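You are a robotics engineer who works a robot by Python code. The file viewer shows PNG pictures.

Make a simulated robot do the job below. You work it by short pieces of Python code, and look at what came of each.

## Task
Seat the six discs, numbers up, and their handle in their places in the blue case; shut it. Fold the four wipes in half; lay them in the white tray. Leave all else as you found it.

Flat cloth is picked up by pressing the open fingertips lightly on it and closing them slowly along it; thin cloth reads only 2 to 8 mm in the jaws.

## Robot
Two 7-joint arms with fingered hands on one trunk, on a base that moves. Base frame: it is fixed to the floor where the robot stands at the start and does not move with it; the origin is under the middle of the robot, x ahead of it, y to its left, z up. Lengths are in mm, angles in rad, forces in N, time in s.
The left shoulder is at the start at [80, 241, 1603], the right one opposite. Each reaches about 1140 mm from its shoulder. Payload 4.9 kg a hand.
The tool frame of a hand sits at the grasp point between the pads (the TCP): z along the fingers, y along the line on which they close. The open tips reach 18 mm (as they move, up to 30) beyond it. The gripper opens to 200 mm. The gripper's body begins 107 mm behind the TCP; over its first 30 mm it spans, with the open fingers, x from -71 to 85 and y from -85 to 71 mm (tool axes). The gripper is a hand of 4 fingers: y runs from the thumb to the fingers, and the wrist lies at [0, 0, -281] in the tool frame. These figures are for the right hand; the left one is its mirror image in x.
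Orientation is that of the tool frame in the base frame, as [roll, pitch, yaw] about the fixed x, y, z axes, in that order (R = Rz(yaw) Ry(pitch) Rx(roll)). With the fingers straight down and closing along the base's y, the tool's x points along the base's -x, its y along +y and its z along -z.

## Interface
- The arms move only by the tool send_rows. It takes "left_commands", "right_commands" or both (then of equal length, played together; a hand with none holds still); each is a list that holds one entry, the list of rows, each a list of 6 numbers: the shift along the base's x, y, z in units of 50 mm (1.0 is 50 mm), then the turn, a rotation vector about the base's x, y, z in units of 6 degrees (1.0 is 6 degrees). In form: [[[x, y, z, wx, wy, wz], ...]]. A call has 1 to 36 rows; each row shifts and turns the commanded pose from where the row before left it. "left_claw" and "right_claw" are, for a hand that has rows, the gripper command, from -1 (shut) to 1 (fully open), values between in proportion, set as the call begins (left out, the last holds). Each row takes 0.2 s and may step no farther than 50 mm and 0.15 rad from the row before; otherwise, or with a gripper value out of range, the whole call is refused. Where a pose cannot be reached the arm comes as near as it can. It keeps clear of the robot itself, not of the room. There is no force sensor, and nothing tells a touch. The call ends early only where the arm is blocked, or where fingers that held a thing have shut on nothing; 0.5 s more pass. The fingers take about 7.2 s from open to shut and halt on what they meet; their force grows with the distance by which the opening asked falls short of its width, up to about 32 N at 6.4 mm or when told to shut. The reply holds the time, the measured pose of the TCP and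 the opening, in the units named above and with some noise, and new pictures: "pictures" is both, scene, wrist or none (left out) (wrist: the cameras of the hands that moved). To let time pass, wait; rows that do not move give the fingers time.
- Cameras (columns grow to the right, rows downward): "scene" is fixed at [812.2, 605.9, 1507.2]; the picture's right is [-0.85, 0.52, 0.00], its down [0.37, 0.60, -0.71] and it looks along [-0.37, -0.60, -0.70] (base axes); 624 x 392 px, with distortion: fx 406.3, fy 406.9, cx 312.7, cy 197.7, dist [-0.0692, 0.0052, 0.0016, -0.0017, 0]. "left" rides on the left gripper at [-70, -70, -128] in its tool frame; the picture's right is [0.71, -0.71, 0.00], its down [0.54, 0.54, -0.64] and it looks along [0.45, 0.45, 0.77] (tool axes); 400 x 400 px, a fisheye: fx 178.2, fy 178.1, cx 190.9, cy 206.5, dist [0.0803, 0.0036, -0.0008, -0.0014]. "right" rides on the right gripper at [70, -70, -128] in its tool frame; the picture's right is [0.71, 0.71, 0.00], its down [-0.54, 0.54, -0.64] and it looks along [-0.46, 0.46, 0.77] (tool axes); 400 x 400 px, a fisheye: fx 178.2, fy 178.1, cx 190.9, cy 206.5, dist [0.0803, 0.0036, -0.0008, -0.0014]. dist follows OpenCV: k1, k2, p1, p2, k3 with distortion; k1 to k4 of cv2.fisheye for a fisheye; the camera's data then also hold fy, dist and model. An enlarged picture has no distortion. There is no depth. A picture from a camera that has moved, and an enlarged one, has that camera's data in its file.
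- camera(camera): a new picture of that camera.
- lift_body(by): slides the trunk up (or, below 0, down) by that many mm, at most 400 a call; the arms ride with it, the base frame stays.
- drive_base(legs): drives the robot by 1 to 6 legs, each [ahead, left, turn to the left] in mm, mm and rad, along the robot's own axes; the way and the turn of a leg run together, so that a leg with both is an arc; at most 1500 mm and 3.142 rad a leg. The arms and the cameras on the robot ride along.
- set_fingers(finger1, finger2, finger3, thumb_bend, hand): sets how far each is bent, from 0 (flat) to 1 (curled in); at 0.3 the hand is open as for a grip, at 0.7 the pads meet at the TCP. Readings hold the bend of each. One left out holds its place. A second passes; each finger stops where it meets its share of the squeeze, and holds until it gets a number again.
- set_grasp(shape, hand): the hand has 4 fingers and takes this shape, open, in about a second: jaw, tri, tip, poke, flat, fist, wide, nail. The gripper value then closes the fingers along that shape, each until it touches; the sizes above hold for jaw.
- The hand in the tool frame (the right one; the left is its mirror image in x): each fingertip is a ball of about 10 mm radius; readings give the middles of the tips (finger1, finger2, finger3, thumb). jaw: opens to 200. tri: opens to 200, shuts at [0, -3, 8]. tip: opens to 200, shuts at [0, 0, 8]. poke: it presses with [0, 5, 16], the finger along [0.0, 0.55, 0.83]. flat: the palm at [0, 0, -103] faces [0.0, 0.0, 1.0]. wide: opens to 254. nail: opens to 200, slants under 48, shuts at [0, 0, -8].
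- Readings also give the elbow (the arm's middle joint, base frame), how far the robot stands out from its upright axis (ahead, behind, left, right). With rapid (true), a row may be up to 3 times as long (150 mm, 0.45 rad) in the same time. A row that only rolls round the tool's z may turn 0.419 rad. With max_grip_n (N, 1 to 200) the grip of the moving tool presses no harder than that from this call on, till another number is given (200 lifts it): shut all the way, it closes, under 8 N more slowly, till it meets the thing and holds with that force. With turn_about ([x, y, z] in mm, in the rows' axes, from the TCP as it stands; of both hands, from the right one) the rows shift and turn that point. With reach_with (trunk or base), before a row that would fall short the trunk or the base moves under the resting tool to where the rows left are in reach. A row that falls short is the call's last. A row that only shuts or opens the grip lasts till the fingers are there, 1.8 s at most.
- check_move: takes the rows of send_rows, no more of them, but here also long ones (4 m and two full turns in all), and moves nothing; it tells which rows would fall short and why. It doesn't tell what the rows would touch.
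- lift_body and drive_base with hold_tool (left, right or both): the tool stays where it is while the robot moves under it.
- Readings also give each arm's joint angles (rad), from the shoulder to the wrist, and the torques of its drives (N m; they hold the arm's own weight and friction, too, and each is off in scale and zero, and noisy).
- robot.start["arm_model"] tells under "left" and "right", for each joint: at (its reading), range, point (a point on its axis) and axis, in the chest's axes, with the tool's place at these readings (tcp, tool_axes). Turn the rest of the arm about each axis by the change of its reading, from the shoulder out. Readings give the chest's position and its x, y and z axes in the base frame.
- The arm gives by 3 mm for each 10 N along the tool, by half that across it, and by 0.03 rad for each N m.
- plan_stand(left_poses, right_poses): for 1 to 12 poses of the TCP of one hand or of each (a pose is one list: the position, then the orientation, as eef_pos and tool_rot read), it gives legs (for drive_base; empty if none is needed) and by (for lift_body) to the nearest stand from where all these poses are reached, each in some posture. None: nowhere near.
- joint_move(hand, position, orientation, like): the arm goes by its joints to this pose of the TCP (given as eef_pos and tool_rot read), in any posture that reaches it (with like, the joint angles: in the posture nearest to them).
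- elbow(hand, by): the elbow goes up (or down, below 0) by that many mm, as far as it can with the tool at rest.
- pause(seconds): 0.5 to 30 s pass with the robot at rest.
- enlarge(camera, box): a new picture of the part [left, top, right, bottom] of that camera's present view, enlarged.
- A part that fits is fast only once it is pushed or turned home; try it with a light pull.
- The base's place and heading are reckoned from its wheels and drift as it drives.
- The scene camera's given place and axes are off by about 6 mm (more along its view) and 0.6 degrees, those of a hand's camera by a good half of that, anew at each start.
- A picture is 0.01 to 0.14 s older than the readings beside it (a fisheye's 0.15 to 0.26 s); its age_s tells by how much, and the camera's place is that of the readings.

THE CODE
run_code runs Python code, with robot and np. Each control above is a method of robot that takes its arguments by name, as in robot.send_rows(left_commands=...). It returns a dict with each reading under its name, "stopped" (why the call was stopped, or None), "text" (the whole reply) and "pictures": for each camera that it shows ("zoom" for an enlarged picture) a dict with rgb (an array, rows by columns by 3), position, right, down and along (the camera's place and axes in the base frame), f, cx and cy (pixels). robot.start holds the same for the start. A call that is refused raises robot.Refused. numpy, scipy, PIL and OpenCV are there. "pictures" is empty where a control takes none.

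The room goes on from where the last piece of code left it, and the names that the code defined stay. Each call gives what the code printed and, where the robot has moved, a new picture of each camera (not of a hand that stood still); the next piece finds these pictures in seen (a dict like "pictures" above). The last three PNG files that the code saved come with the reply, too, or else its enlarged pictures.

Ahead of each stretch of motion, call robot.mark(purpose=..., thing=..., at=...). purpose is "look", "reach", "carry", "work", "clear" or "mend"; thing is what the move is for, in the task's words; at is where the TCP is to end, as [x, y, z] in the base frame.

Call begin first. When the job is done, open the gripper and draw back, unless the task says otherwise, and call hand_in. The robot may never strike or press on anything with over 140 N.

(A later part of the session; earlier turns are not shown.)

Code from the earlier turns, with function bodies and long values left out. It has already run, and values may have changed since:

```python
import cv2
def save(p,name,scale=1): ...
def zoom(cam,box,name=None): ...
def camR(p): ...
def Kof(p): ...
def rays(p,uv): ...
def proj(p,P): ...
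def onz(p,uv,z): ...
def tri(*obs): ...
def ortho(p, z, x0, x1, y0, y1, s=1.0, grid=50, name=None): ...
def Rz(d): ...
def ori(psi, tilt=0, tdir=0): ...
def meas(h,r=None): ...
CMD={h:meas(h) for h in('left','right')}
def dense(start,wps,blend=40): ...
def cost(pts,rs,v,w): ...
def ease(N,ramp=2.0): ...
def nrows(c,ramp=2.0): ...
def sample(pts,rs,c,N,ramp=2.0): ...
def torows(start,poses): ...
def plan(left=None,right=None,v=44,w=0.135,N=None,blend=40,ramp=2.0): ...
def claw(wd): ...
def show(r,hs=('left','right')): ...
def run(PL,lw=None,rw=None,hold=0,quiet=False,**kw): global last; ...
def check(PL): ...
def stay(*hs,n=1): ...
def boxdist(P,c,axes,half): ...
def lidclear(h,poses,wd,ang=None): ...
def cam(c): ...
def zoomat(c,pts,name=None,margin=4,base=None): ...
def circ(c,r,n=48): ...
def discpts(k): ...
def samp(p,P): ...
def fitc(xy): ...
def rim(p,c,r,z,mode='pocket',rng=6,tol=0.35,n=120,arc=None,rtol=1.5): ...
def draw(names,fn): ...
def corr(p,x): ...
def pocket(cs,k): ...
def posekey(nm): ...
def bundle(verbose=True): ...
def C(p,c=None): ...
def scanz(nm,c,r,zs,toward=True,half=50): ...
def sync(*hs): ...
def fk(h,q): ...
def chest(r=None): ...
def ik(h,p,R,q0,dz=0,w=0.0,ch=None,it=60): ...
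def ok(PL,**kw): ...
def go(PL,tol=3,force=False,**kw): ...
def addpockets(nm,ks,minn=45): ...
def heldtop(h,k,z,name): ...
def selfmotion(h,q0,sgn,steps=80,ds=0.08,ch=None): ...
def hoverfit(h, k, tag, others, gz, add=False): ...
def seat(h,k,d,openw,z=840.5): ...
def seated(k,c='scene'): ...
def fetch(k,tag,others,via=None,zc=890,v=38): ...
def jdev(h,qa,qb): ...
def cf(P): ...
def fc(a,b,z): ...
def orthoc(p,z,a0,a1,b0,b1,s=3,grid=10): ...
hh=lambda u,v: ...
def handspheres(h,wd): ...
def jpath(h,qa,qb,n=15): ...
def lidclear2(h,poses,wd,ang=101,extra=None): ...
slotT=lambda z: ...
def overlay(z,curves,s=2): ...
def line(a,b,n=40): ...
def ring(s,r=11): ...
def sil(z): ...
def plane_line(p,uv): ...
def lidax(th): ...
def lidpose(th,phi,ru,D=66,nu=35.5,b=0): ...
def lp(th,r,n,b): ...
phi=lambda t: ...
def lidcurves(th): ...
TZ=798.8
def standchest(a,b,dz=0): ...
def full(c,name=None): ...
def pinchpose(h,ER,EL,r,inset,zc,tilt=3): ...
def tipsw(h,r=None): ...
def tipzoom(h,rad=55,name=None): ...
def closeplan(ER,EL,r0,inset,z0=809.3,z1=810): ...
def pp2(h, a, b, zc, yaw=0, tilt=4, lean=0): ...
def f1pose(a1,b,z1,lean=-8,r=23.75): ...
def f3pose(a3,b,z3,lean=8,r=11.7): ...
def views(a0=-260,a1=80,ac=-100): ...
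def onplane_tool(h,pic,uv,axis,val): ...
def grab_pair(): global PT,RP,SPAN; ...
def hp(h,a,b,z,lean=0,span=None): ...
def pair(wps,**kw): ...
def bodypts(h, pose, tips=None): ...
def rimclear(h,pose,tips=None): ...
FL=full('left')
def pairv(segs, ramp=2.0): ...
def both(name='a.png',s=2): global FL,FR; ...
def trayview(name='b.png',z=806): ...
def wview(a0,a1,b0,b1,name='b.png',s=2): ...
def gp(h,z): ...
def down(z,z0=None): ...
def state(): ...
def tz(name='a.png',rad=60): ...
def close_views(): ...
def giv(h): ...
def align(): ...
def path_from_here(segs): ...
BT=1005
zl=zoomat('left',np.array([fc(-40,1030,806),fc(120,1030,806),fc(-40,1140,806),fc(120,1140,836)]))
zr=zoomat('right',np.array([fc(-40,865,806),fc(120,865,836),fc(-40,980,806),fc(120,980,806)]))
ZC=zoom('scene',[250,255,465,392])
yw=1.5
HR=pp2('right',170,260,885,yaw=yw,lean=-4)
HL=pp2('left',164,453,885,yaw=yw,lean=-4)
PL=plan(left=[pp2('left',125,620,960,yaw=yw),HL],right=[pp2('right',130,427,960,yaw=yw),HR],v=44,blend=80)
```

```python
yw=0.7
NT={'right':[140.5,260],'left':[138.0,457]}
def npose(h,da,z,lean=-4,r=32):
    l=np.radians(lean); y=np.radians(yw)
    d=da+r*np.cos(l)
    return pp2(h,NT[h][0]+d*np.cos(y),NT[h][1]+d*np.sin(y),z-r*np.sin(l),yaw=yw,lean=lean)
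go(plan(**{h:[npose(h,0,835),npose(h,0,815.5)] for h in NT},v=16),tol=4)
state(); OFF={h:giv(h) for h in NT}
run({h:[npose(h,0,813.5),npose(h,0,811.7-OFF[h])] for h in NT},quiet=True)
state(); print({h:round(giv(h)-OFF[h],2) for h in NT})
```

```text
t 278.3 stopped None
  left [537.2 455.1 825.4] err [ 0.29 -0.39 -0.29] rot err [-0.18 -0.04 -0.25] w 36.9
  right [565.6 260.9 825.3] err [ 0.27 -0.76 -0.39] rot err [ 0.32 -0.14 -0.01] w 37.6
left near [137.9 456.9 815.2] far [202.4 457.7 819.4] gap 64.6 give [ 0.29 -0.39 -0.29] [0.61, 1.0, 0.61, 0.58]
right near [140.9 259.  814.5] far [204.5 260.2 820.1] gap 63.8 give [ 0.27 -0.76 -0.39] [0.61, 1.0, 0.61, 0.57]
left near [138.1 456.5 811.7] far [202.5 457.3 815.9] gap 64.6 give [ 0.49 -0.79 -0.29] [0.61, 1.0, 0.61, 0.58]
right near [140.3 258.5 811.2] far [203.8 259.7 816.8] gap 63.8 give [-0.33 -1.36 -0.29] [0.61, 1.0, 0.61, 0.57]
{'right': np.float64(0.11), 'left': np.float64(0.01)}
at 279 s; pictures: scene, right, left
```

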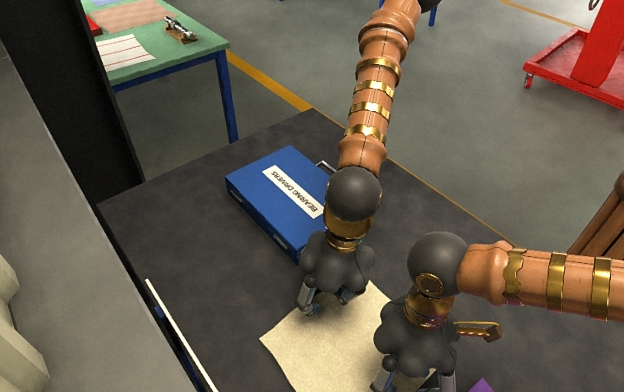

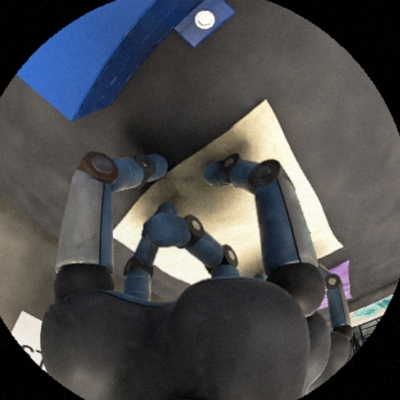

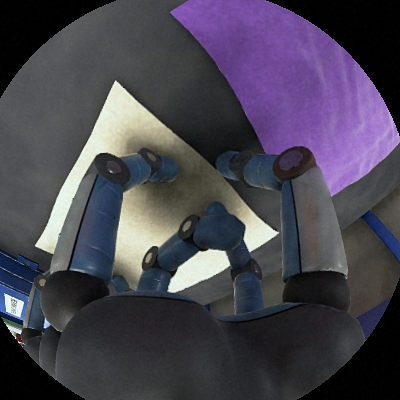

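```python
ZN={h:811.7-OFF[h] for h in NT}
for it in range(3):
    need={h:0.5-(giv(h)-OFF[h]) for h in NT}
    if max(need.values())<0.2: break
    for h in NT:
        if need[h]>=0.2: ZN[h]-=need[h]+0.1
    run({h:[npose(h,0,ZN[h])] for h in NT},quiet=True)
    print(ZN,{h:round(giv(h)-OFF[h],2) for h in NT})
state()
```

```text
{'right': np.float64(811.6), 'left': np.float64(811.4)} {'right': np.float64(0.1), 'left': np.float64(0.7)}
{'right': np.float64(811.1), 'left': np.float64(811.4)} {'right': np.float64(0.6), 'left': np.float64(0.6)}
left near [138.  456.7 811.7] far [202.5 457.5 815.9] gap 64.6 give [ 0.39 -0.59  0.31] [0.61, 1.0, 0.61, 0.58]
right near [139.9 258.5 812.1] far [203.8 259.6 816.2] gap 64.0 give [-0.33 -1.46  0.21] [0.62, 1.0, 0.61, 0.57]
at 280 s; pictures: scene
```

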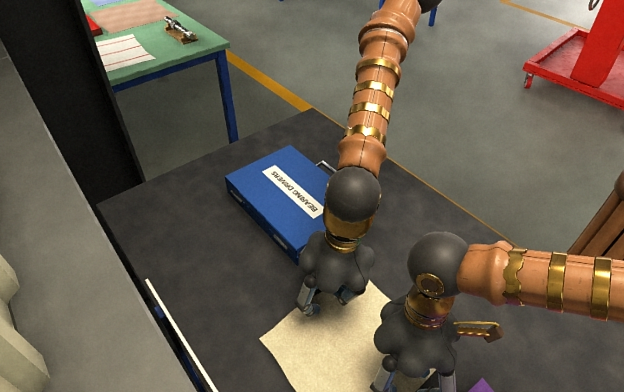

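```python
run({h:[npose(h,d,ZN[h]) for d in(4,10,16,22,26)] for h in NT},quiet=True)
state(); both(); wview(40,360,200,520)
G={h:(NT[h][0]+26+32,NT[h][1]) for h in NT}
close_views(); save(zoom('scene',[250,255,465,392]),'c.png',2)
```

```text
left near [166.4 455.9 810.9] far [228.1 457.8 815.1] gap 61.9 give [ 0.06 -0.65 -0.49] [0.62, 1.0, 0.61, 0.58]
right near [163.2 258.5 812.3] far [229.4 259.9 816.8] gap 66.4 give [-0.66 -1.52  1.01] [0.6, 1.0, 0.61, 0.57]
at 281 s; pictures: scene, right, left, b.png, a.png, c.png
```

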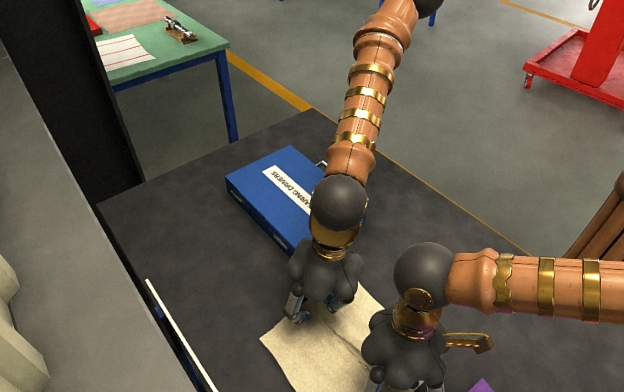

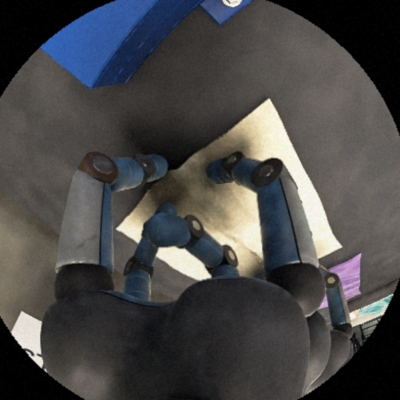

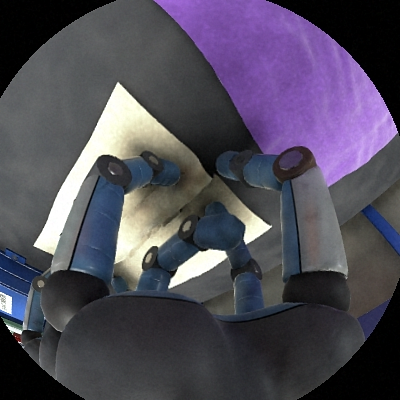

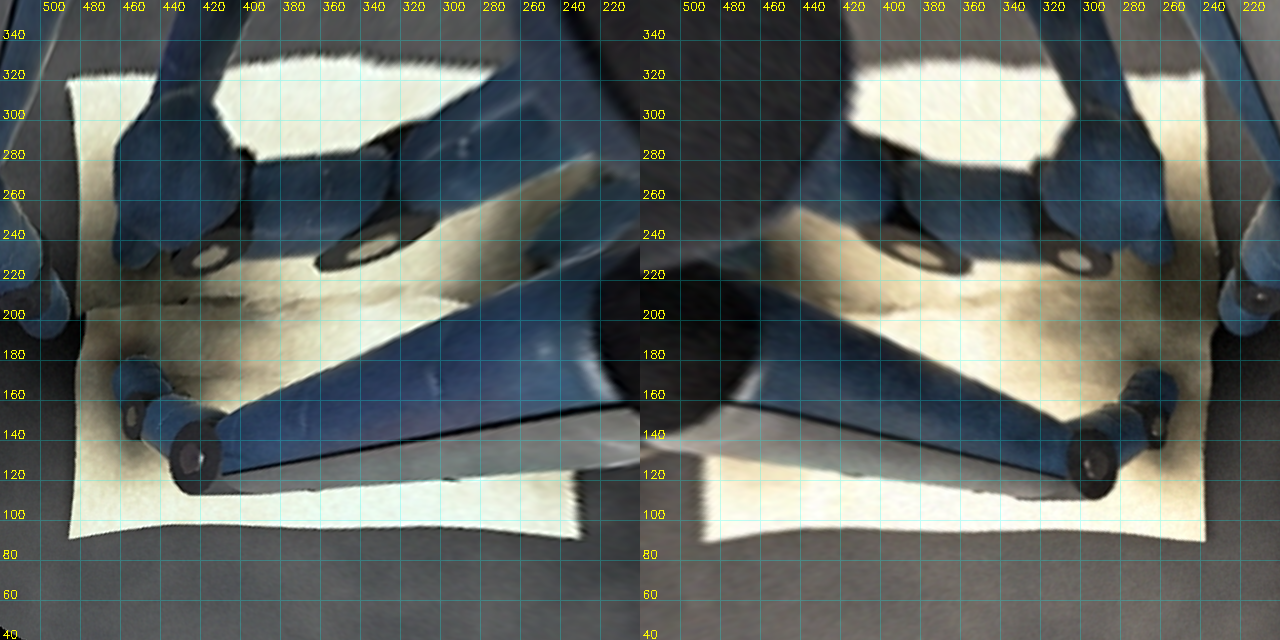

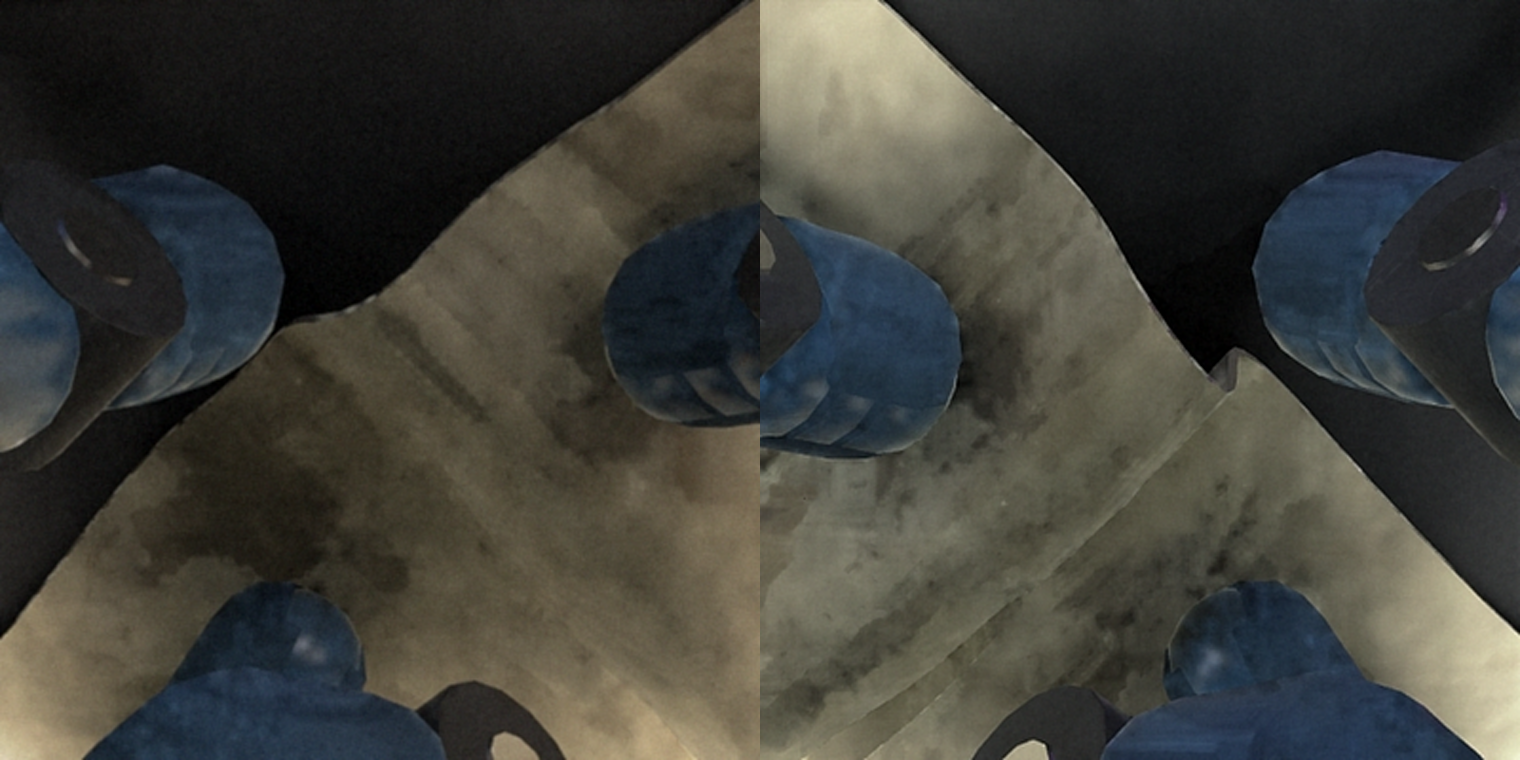

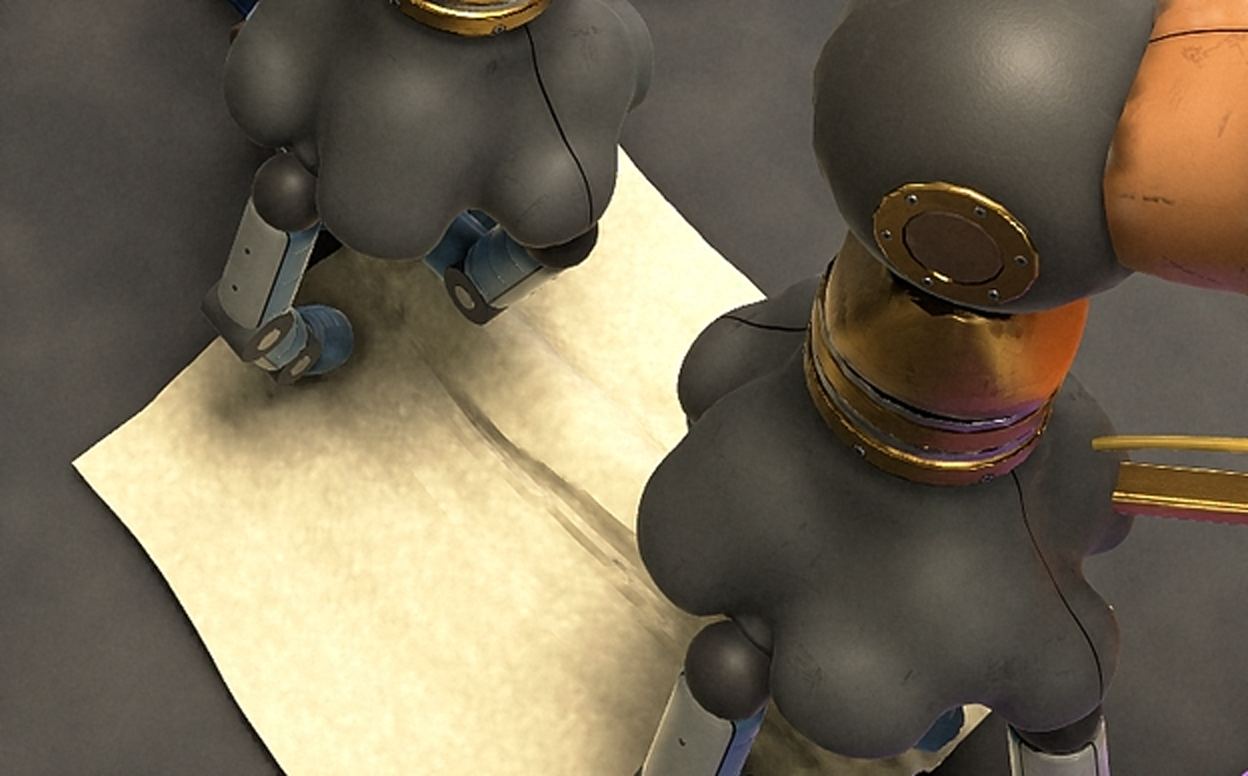

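```python
ZN={'left':811.35,'right':811.4}
run({h:[npose(h,26,ZN[h]+dz,lean=l) for l,dz in((-2.5,0.6),(-1,0.4),(0,0))] for h in NT},quiet=True)
state()
last=robot.set_fingers(hand='left',finger1=0.655,finger3=0.655)
last=robot.set_fingers(hand='right',finger1=0.655,finger3=0.655)
state(); both(); wview(40,360,200,520)
close_views(); save(zoom('scene',[250,255,465,392]),'c.png',2)
```

```text
left near [166.9 456.8 812. ] far [230.  457.3 811.4] gap 63.1 give [ 1.84 -0.94  0.17] [0.61, 1.0, 0.61, 0.58]
right near [165.8 258.5 812.1] far [231.2 259.2 812.3] gap 65.4 give [ 0.21 -0.81  0.52] [0.61, 1.0, 0.61, 0.57]
left near [172.7 454.9 812.1] far [222.2 456.1 811.1] gap 49.5 give [ 2.44 -0.64  0.87] [0.64, 1.0, 0.64, 0.58]
right near [172.9 258.6 811.5] far [219.5 261.2 813.1] gap 46.7 give [-0.69 -0.61  1.12] [0.64, 1.0, 0.65, 0.57]
at 284 s; pictures: scene, right, left, b.png, a.png, c.png
```

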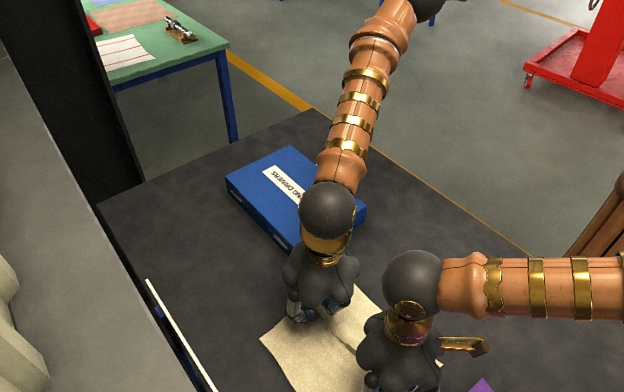

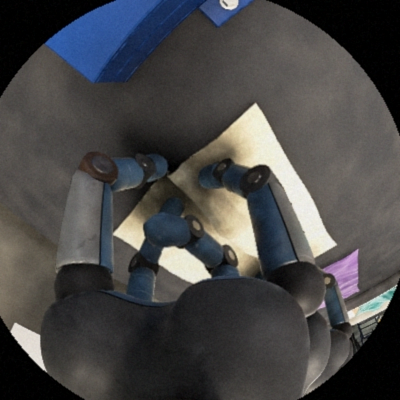

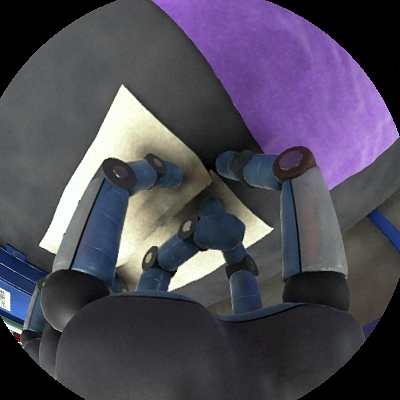

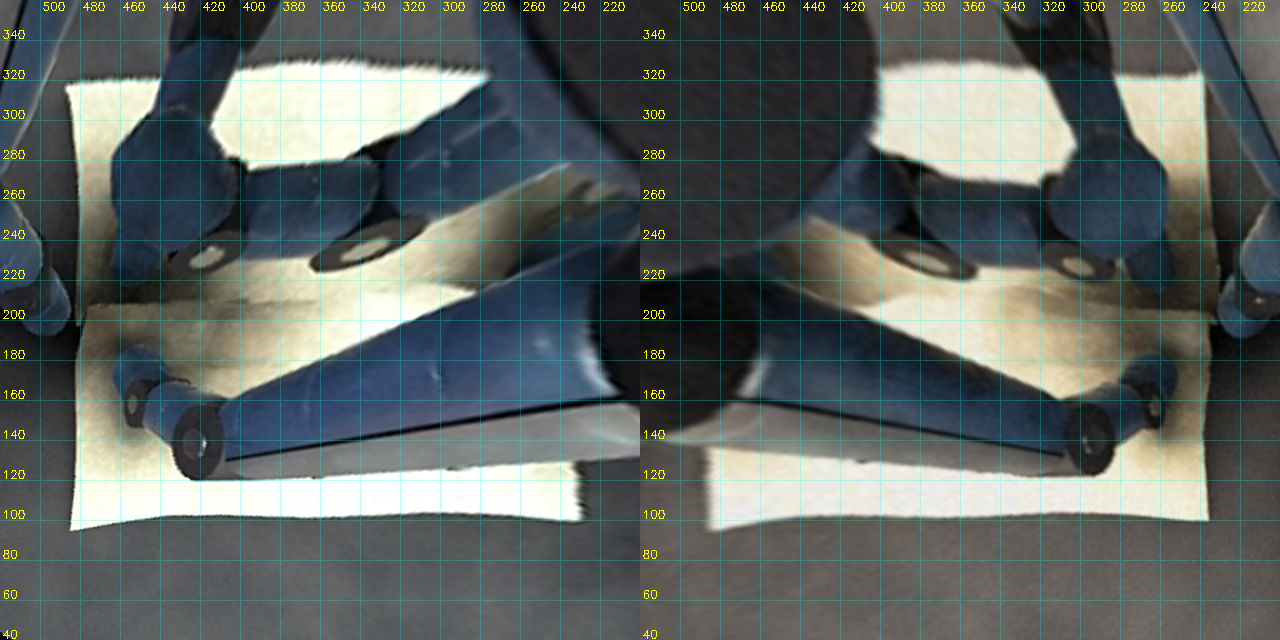

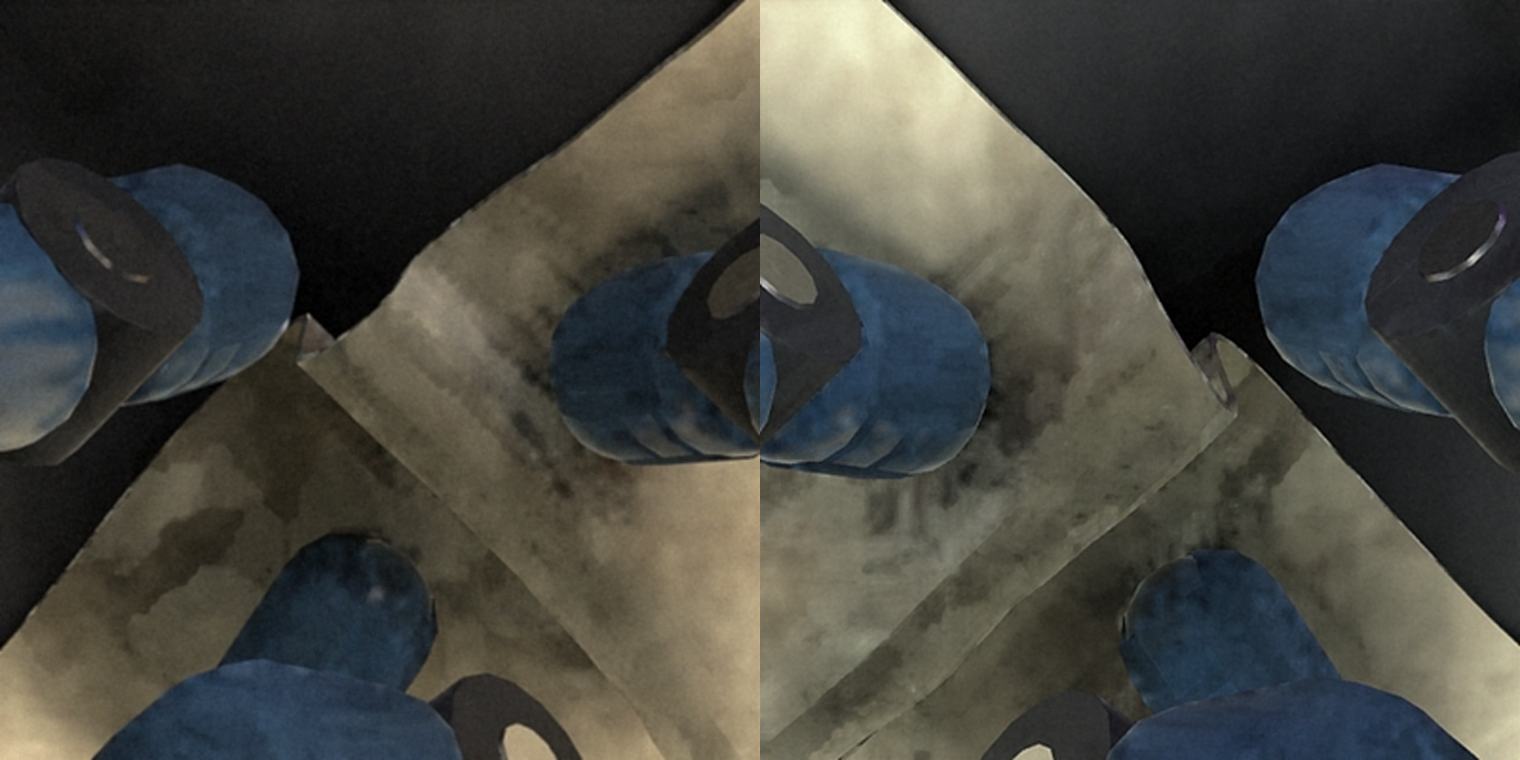

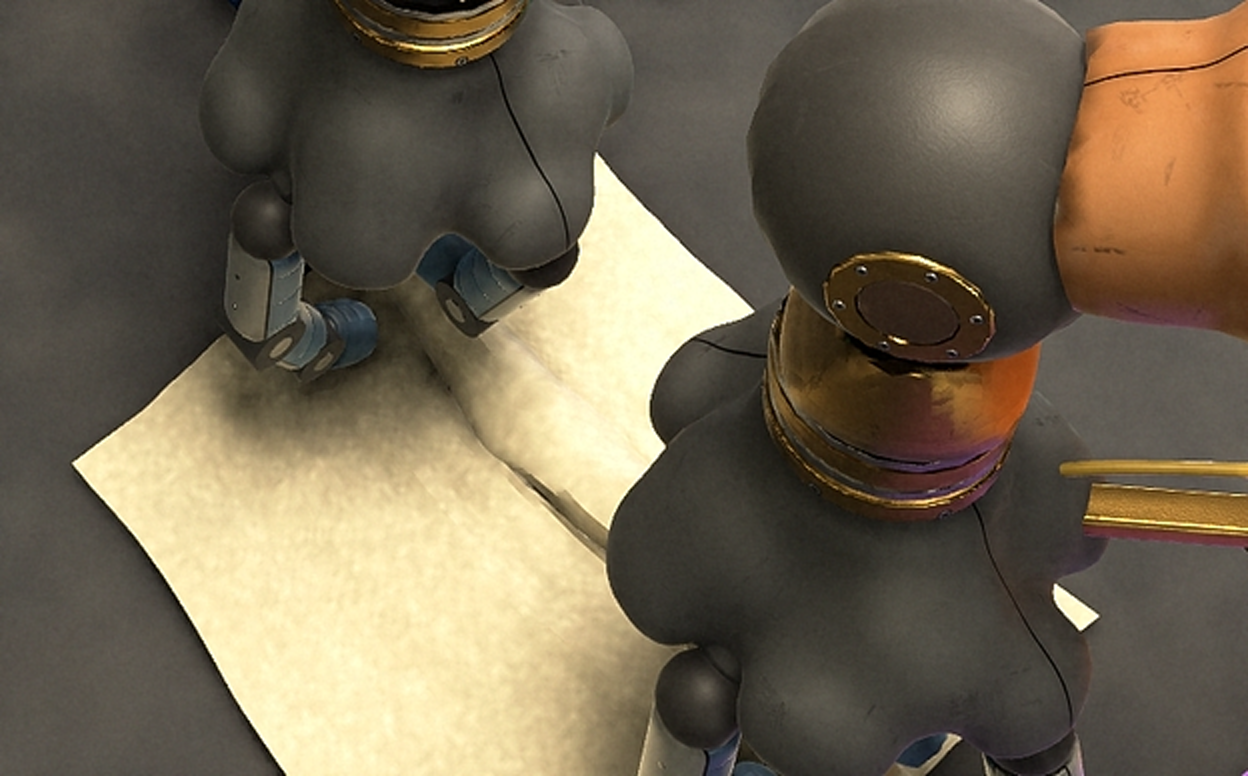

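```python
def tpose(h,a,b,z,lean,r):
    # near tip at (a,b,z)
    l=np.radians(lean); y=np.radians(yw); d=r*np.cos(l)
    return pp2(h,a+d*np.cos(y),b+d*np.sin(y),z-r*np.sin(l),yaw=yw,lean=lean)
rr=22.5
A={'left':174.0,'right':175.5}; B={'left':457,'right':260}
robot.mark(purpose='mend',thing='cream wipe (ridge off the midline)',at=tpose('right',A['right']-33,260,811,-8,rr)[0].tolist())
seq=[(-1,-3,811.1),(-5,-6,810.9),(-12,-8,810.8),(-19,-8,810.8),(-26,-8,810.8),(-32,-8,810.8),(-34,-8,810.8)]
run({h:[tpose(h,A[h]+d,B[h],z,l,rr) for d,l,z in seq] for h in A},quiet=True)
state(); print(last['left_fingertips'],last['right_fingertips']); both(); wview(40,360,200,520)
G={h:(A[h]-10,B[h]) for h in A}
close_views(); save(zoom('scene',[250,255,465,392]),'c.png',2)
```

```text
left near [138.6 455.8 811.7] far [183.9 457.4 818.1] gap 45.7 give [0.4  0.22 0.27] [0.64, 1.0, 0.65, 0.58]
right near [144.3 258.5 811.7] far [185.3 260.  817.2] gap 41.3 give [ 0.16 -1.22 -0.53] [0.66, 1.0, 0.65, 0.57]
[[-24.2, 1.2, 7.0], [-0.5, -26.1, -57.4], [21.5, 0.3, 7.1], [-0.4, -41.8, 8.3]] [[19.5, -0.4, 7.0], [-0.6, -26.8, -56.5], [-21.8, 0.6, 7.2], [0.5, -41.7, 8.5]]
at 286 s; pictures: scene, right, left, b.png, a.png, c.png
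```

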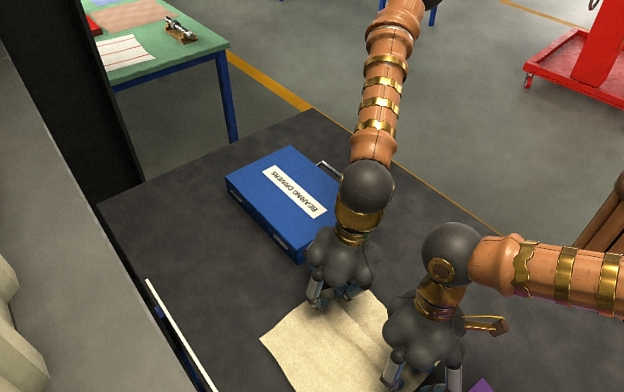

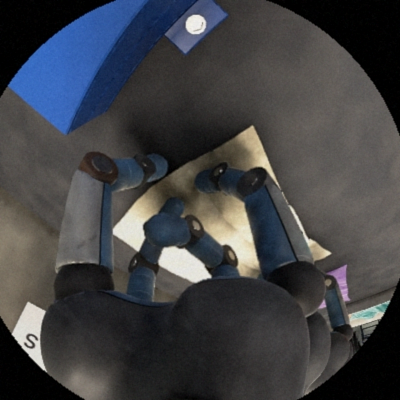

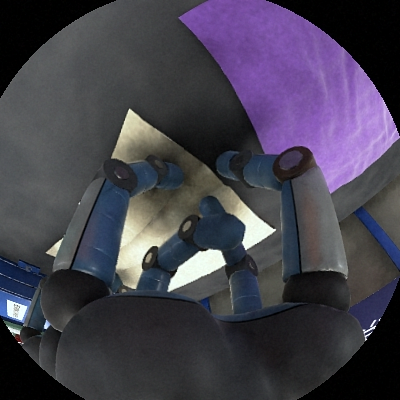

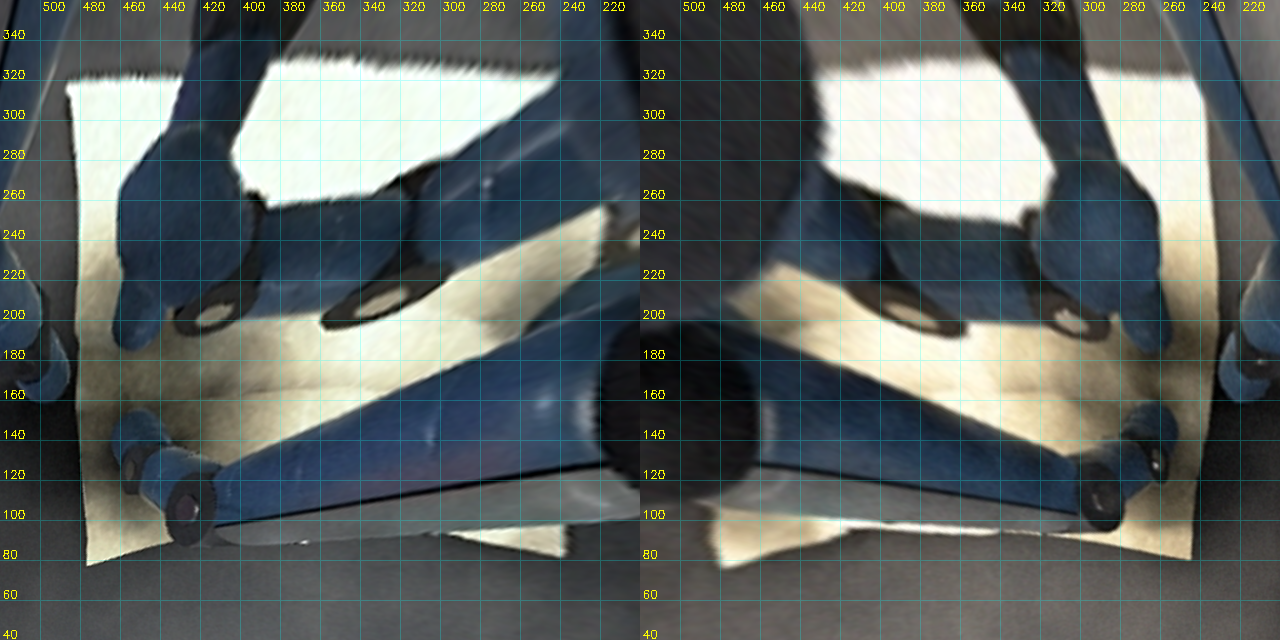

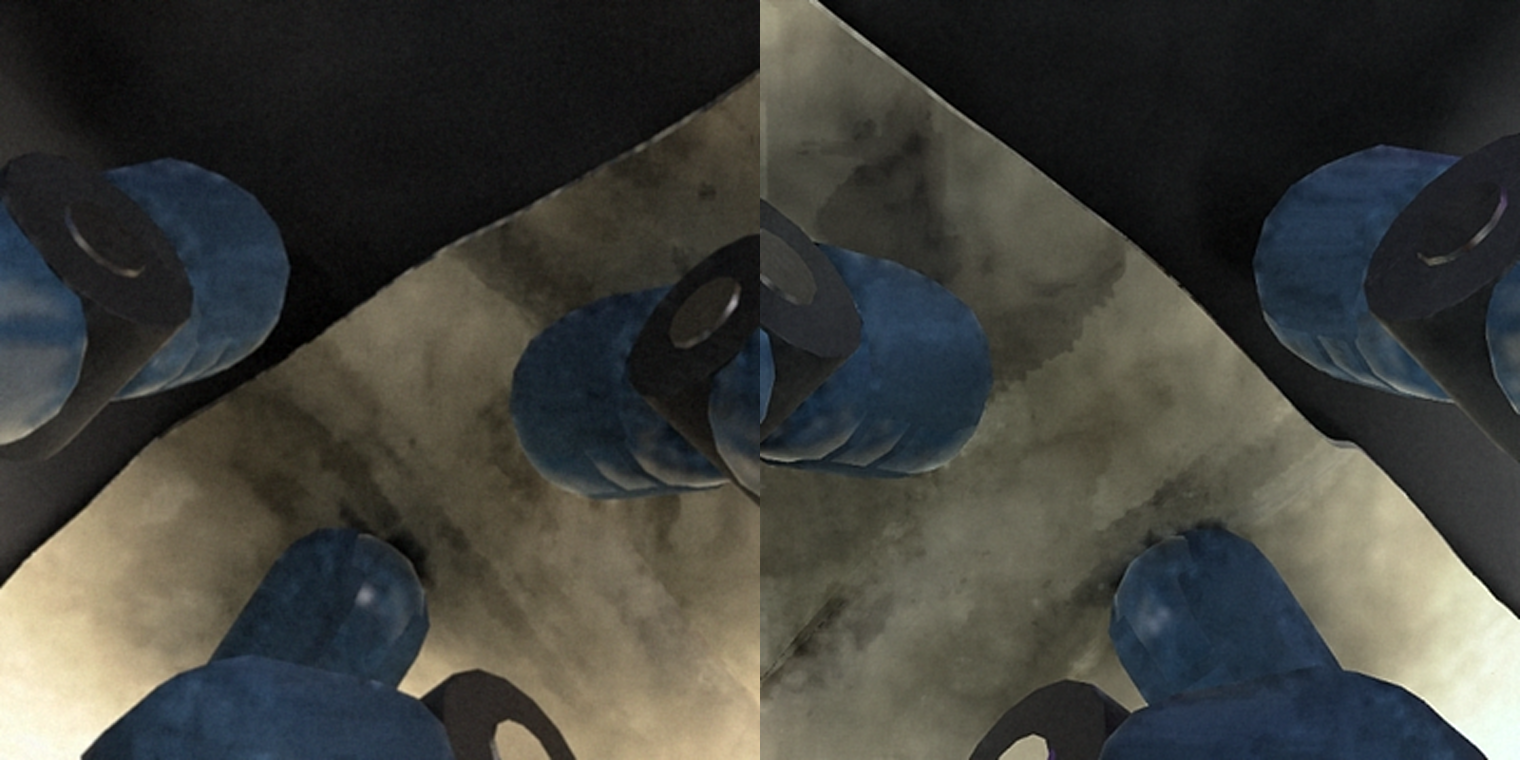

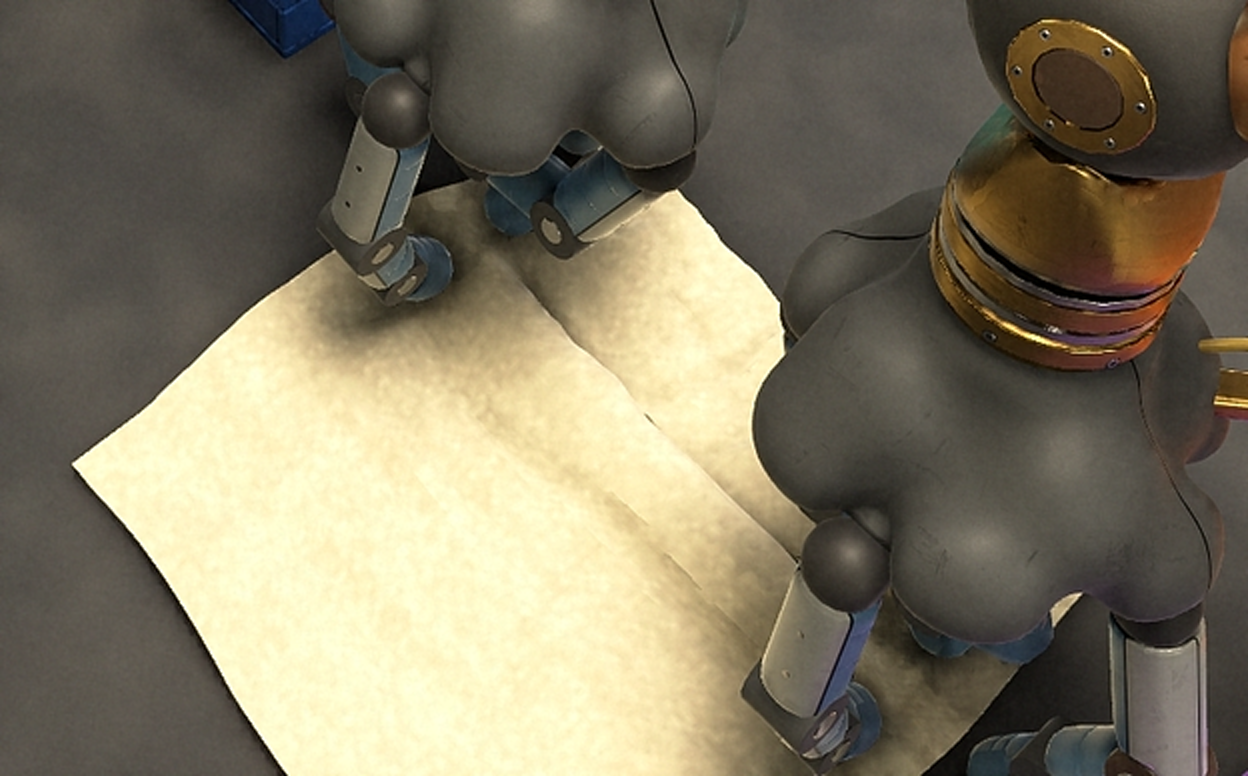

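```python
A={'left':163.0,'right':163.0}; rr=22.0
a_now={'left':140.0,'right':141.5}
PL={h:[tpose(h,a_now[h]+2,B[h],814.5,-8,rr),tpose(h,a_now[h]+12,B[h],816,-8,rr),tpose(h,A[h]-2,B[h],814,-8,rr),tpose(h,A[h]-0.5,B[h],811.6,-8,rr),tpose(h,A[h],B[h],810.7,-8,rr)]+[tpose(h,A[h]+d,B[h],810.7,-8,rr) for d in(1,5,11,17,23,27)] for h in A}
robot.mark(purpose='reach',thing='cream wipe',at=PL['right'][-1][0].tolist())
run(PL,quiet=True)
state(); both(); wview(40,360,200,520)
G={h:(A[h]+45,B[h]) for h in A}
close_views(); save(zoom('scene',[250,255,465,392]),'c.png',2)
```

```text
left near [183.9 455.2 812.3] far [231.7 455.9 819.2] gap 48.3 give [-1.07 -1.43  1.74] [0.63, 1.0, 0.65, 0.58]
right near [186.2 258.9 811.8] far [231.5 259.8 818.4] gap 45.8 give [-1.52 -1.68  1.04] [0.64, 1.0, 0.65, 0.57]
at 289 s; pictures: scene, right, left, b.png, a.png, c.png
```

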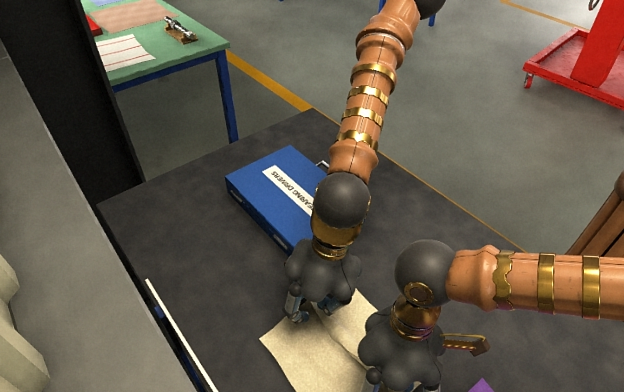

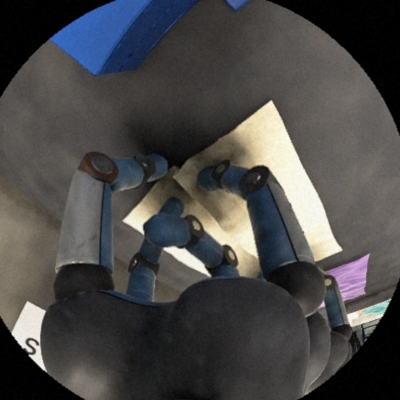

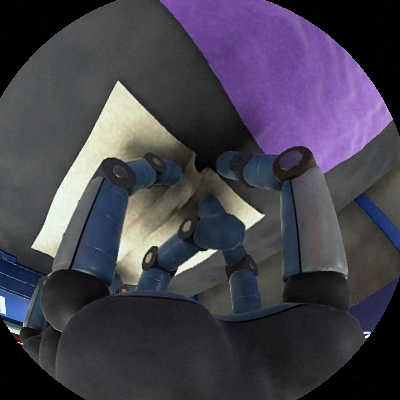

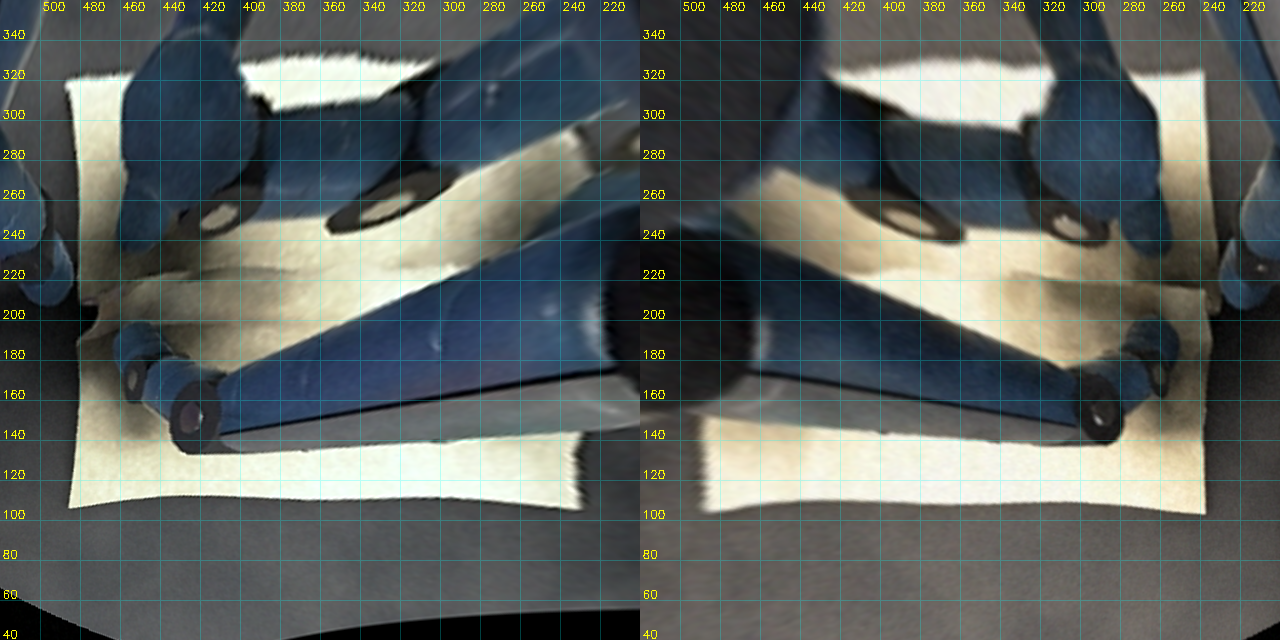

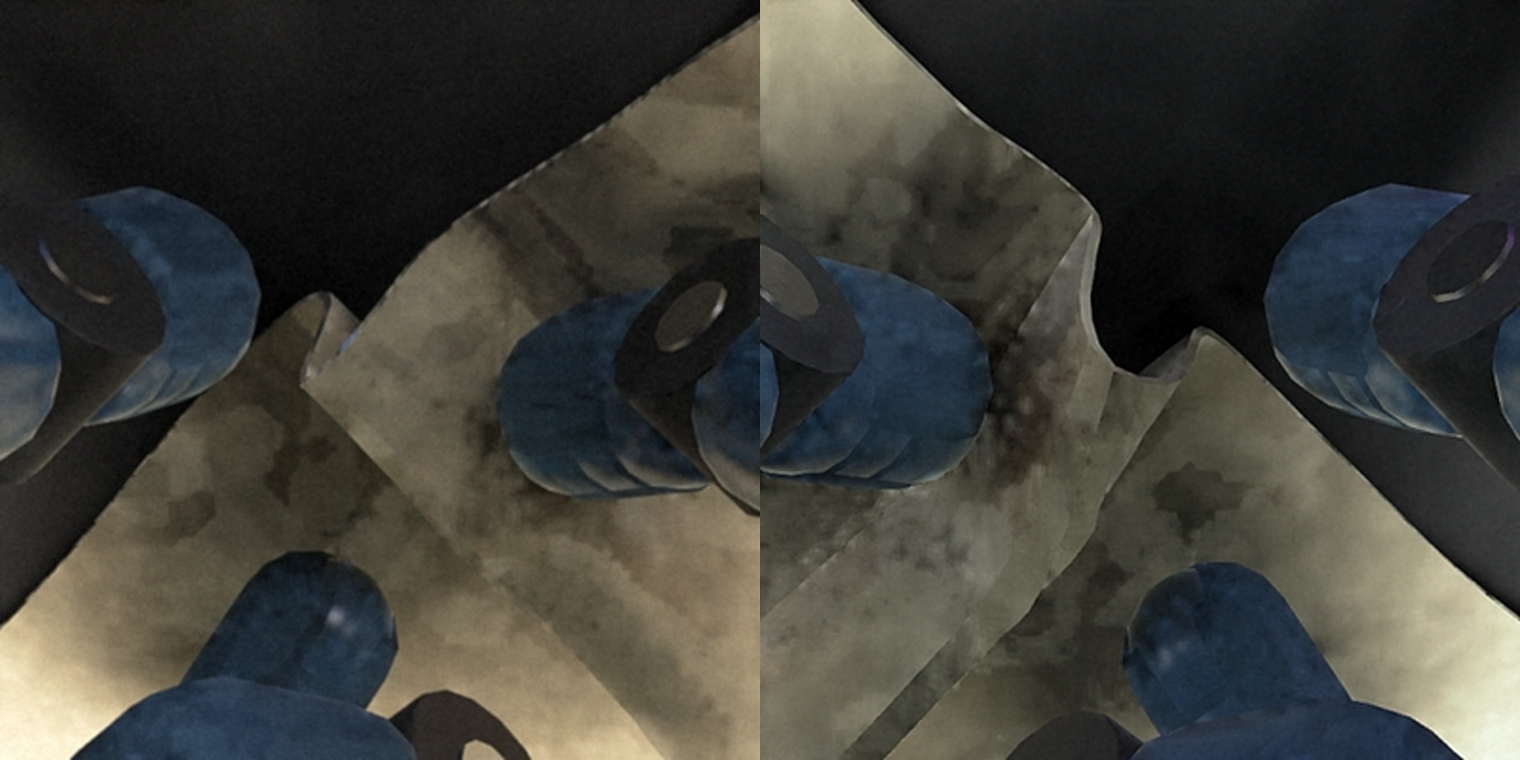

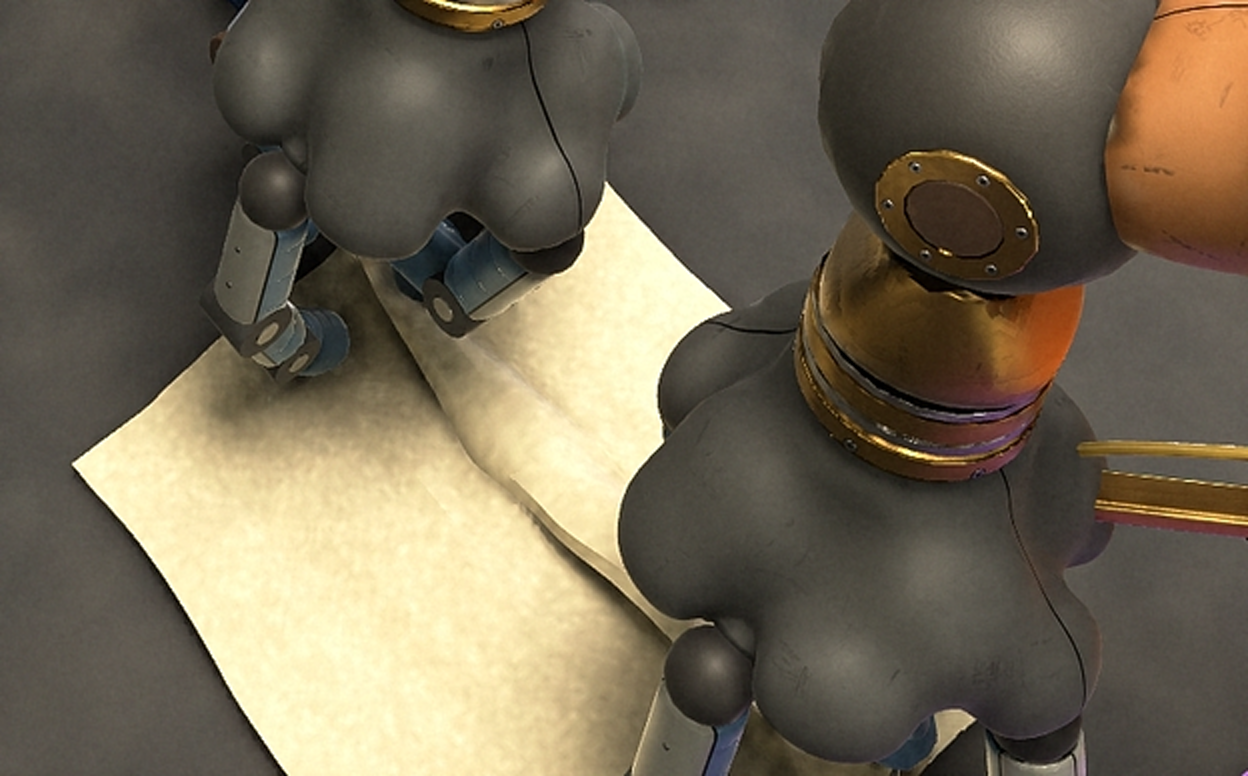

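```python
def fpose(h,a,b,z,lean,r):
    # far tip at (a,b,z)
    l=np.radians(lean); y=np.radians(yw); d=-r*np.cos(l)
    return pp2(h,a+d*np.cos(y),b+d*np.sin(y),z+r*np.sin(l),yaw=yw,lean=lean)
rr=22.0; F={'left':233.0,'right':233.0}
seq=[(0,-4,815.8),(0,1,813),(0,5,811.6),(0,5,810.8),(-2,5,810.8),(-7,5,810.8),(-13,5,810.8),(-18,5,810.8),(-20,5,810.8)]
run({h:[fpose(h,F[h]+d,B[h],z,l,rr) for d,l,z in seq] for h in F},quiet=True)
state(); both(); wview(40,360,200,520)
G={h:(193,B[h]) for h in A}
close_views(); save(zoom('scene',[250,255,465,392]),'c.png',2)
```

```text
left near [187.7 454.7 813. ] far [234.2 455.4 811. ] gap 46.5 give [21.08  2.18 -0.57] [0.64, 1.0, 0.65, 0.58]
right near [190.9 258.9 815.9] far [234.2 260.1 812.7] gap 43.4 give [21.14  2.24  1.03] [0.65, 1.0, 0.65, 0.57]
at 290 s; pictures: scene, right, left, b.png, a.png, c.png
```

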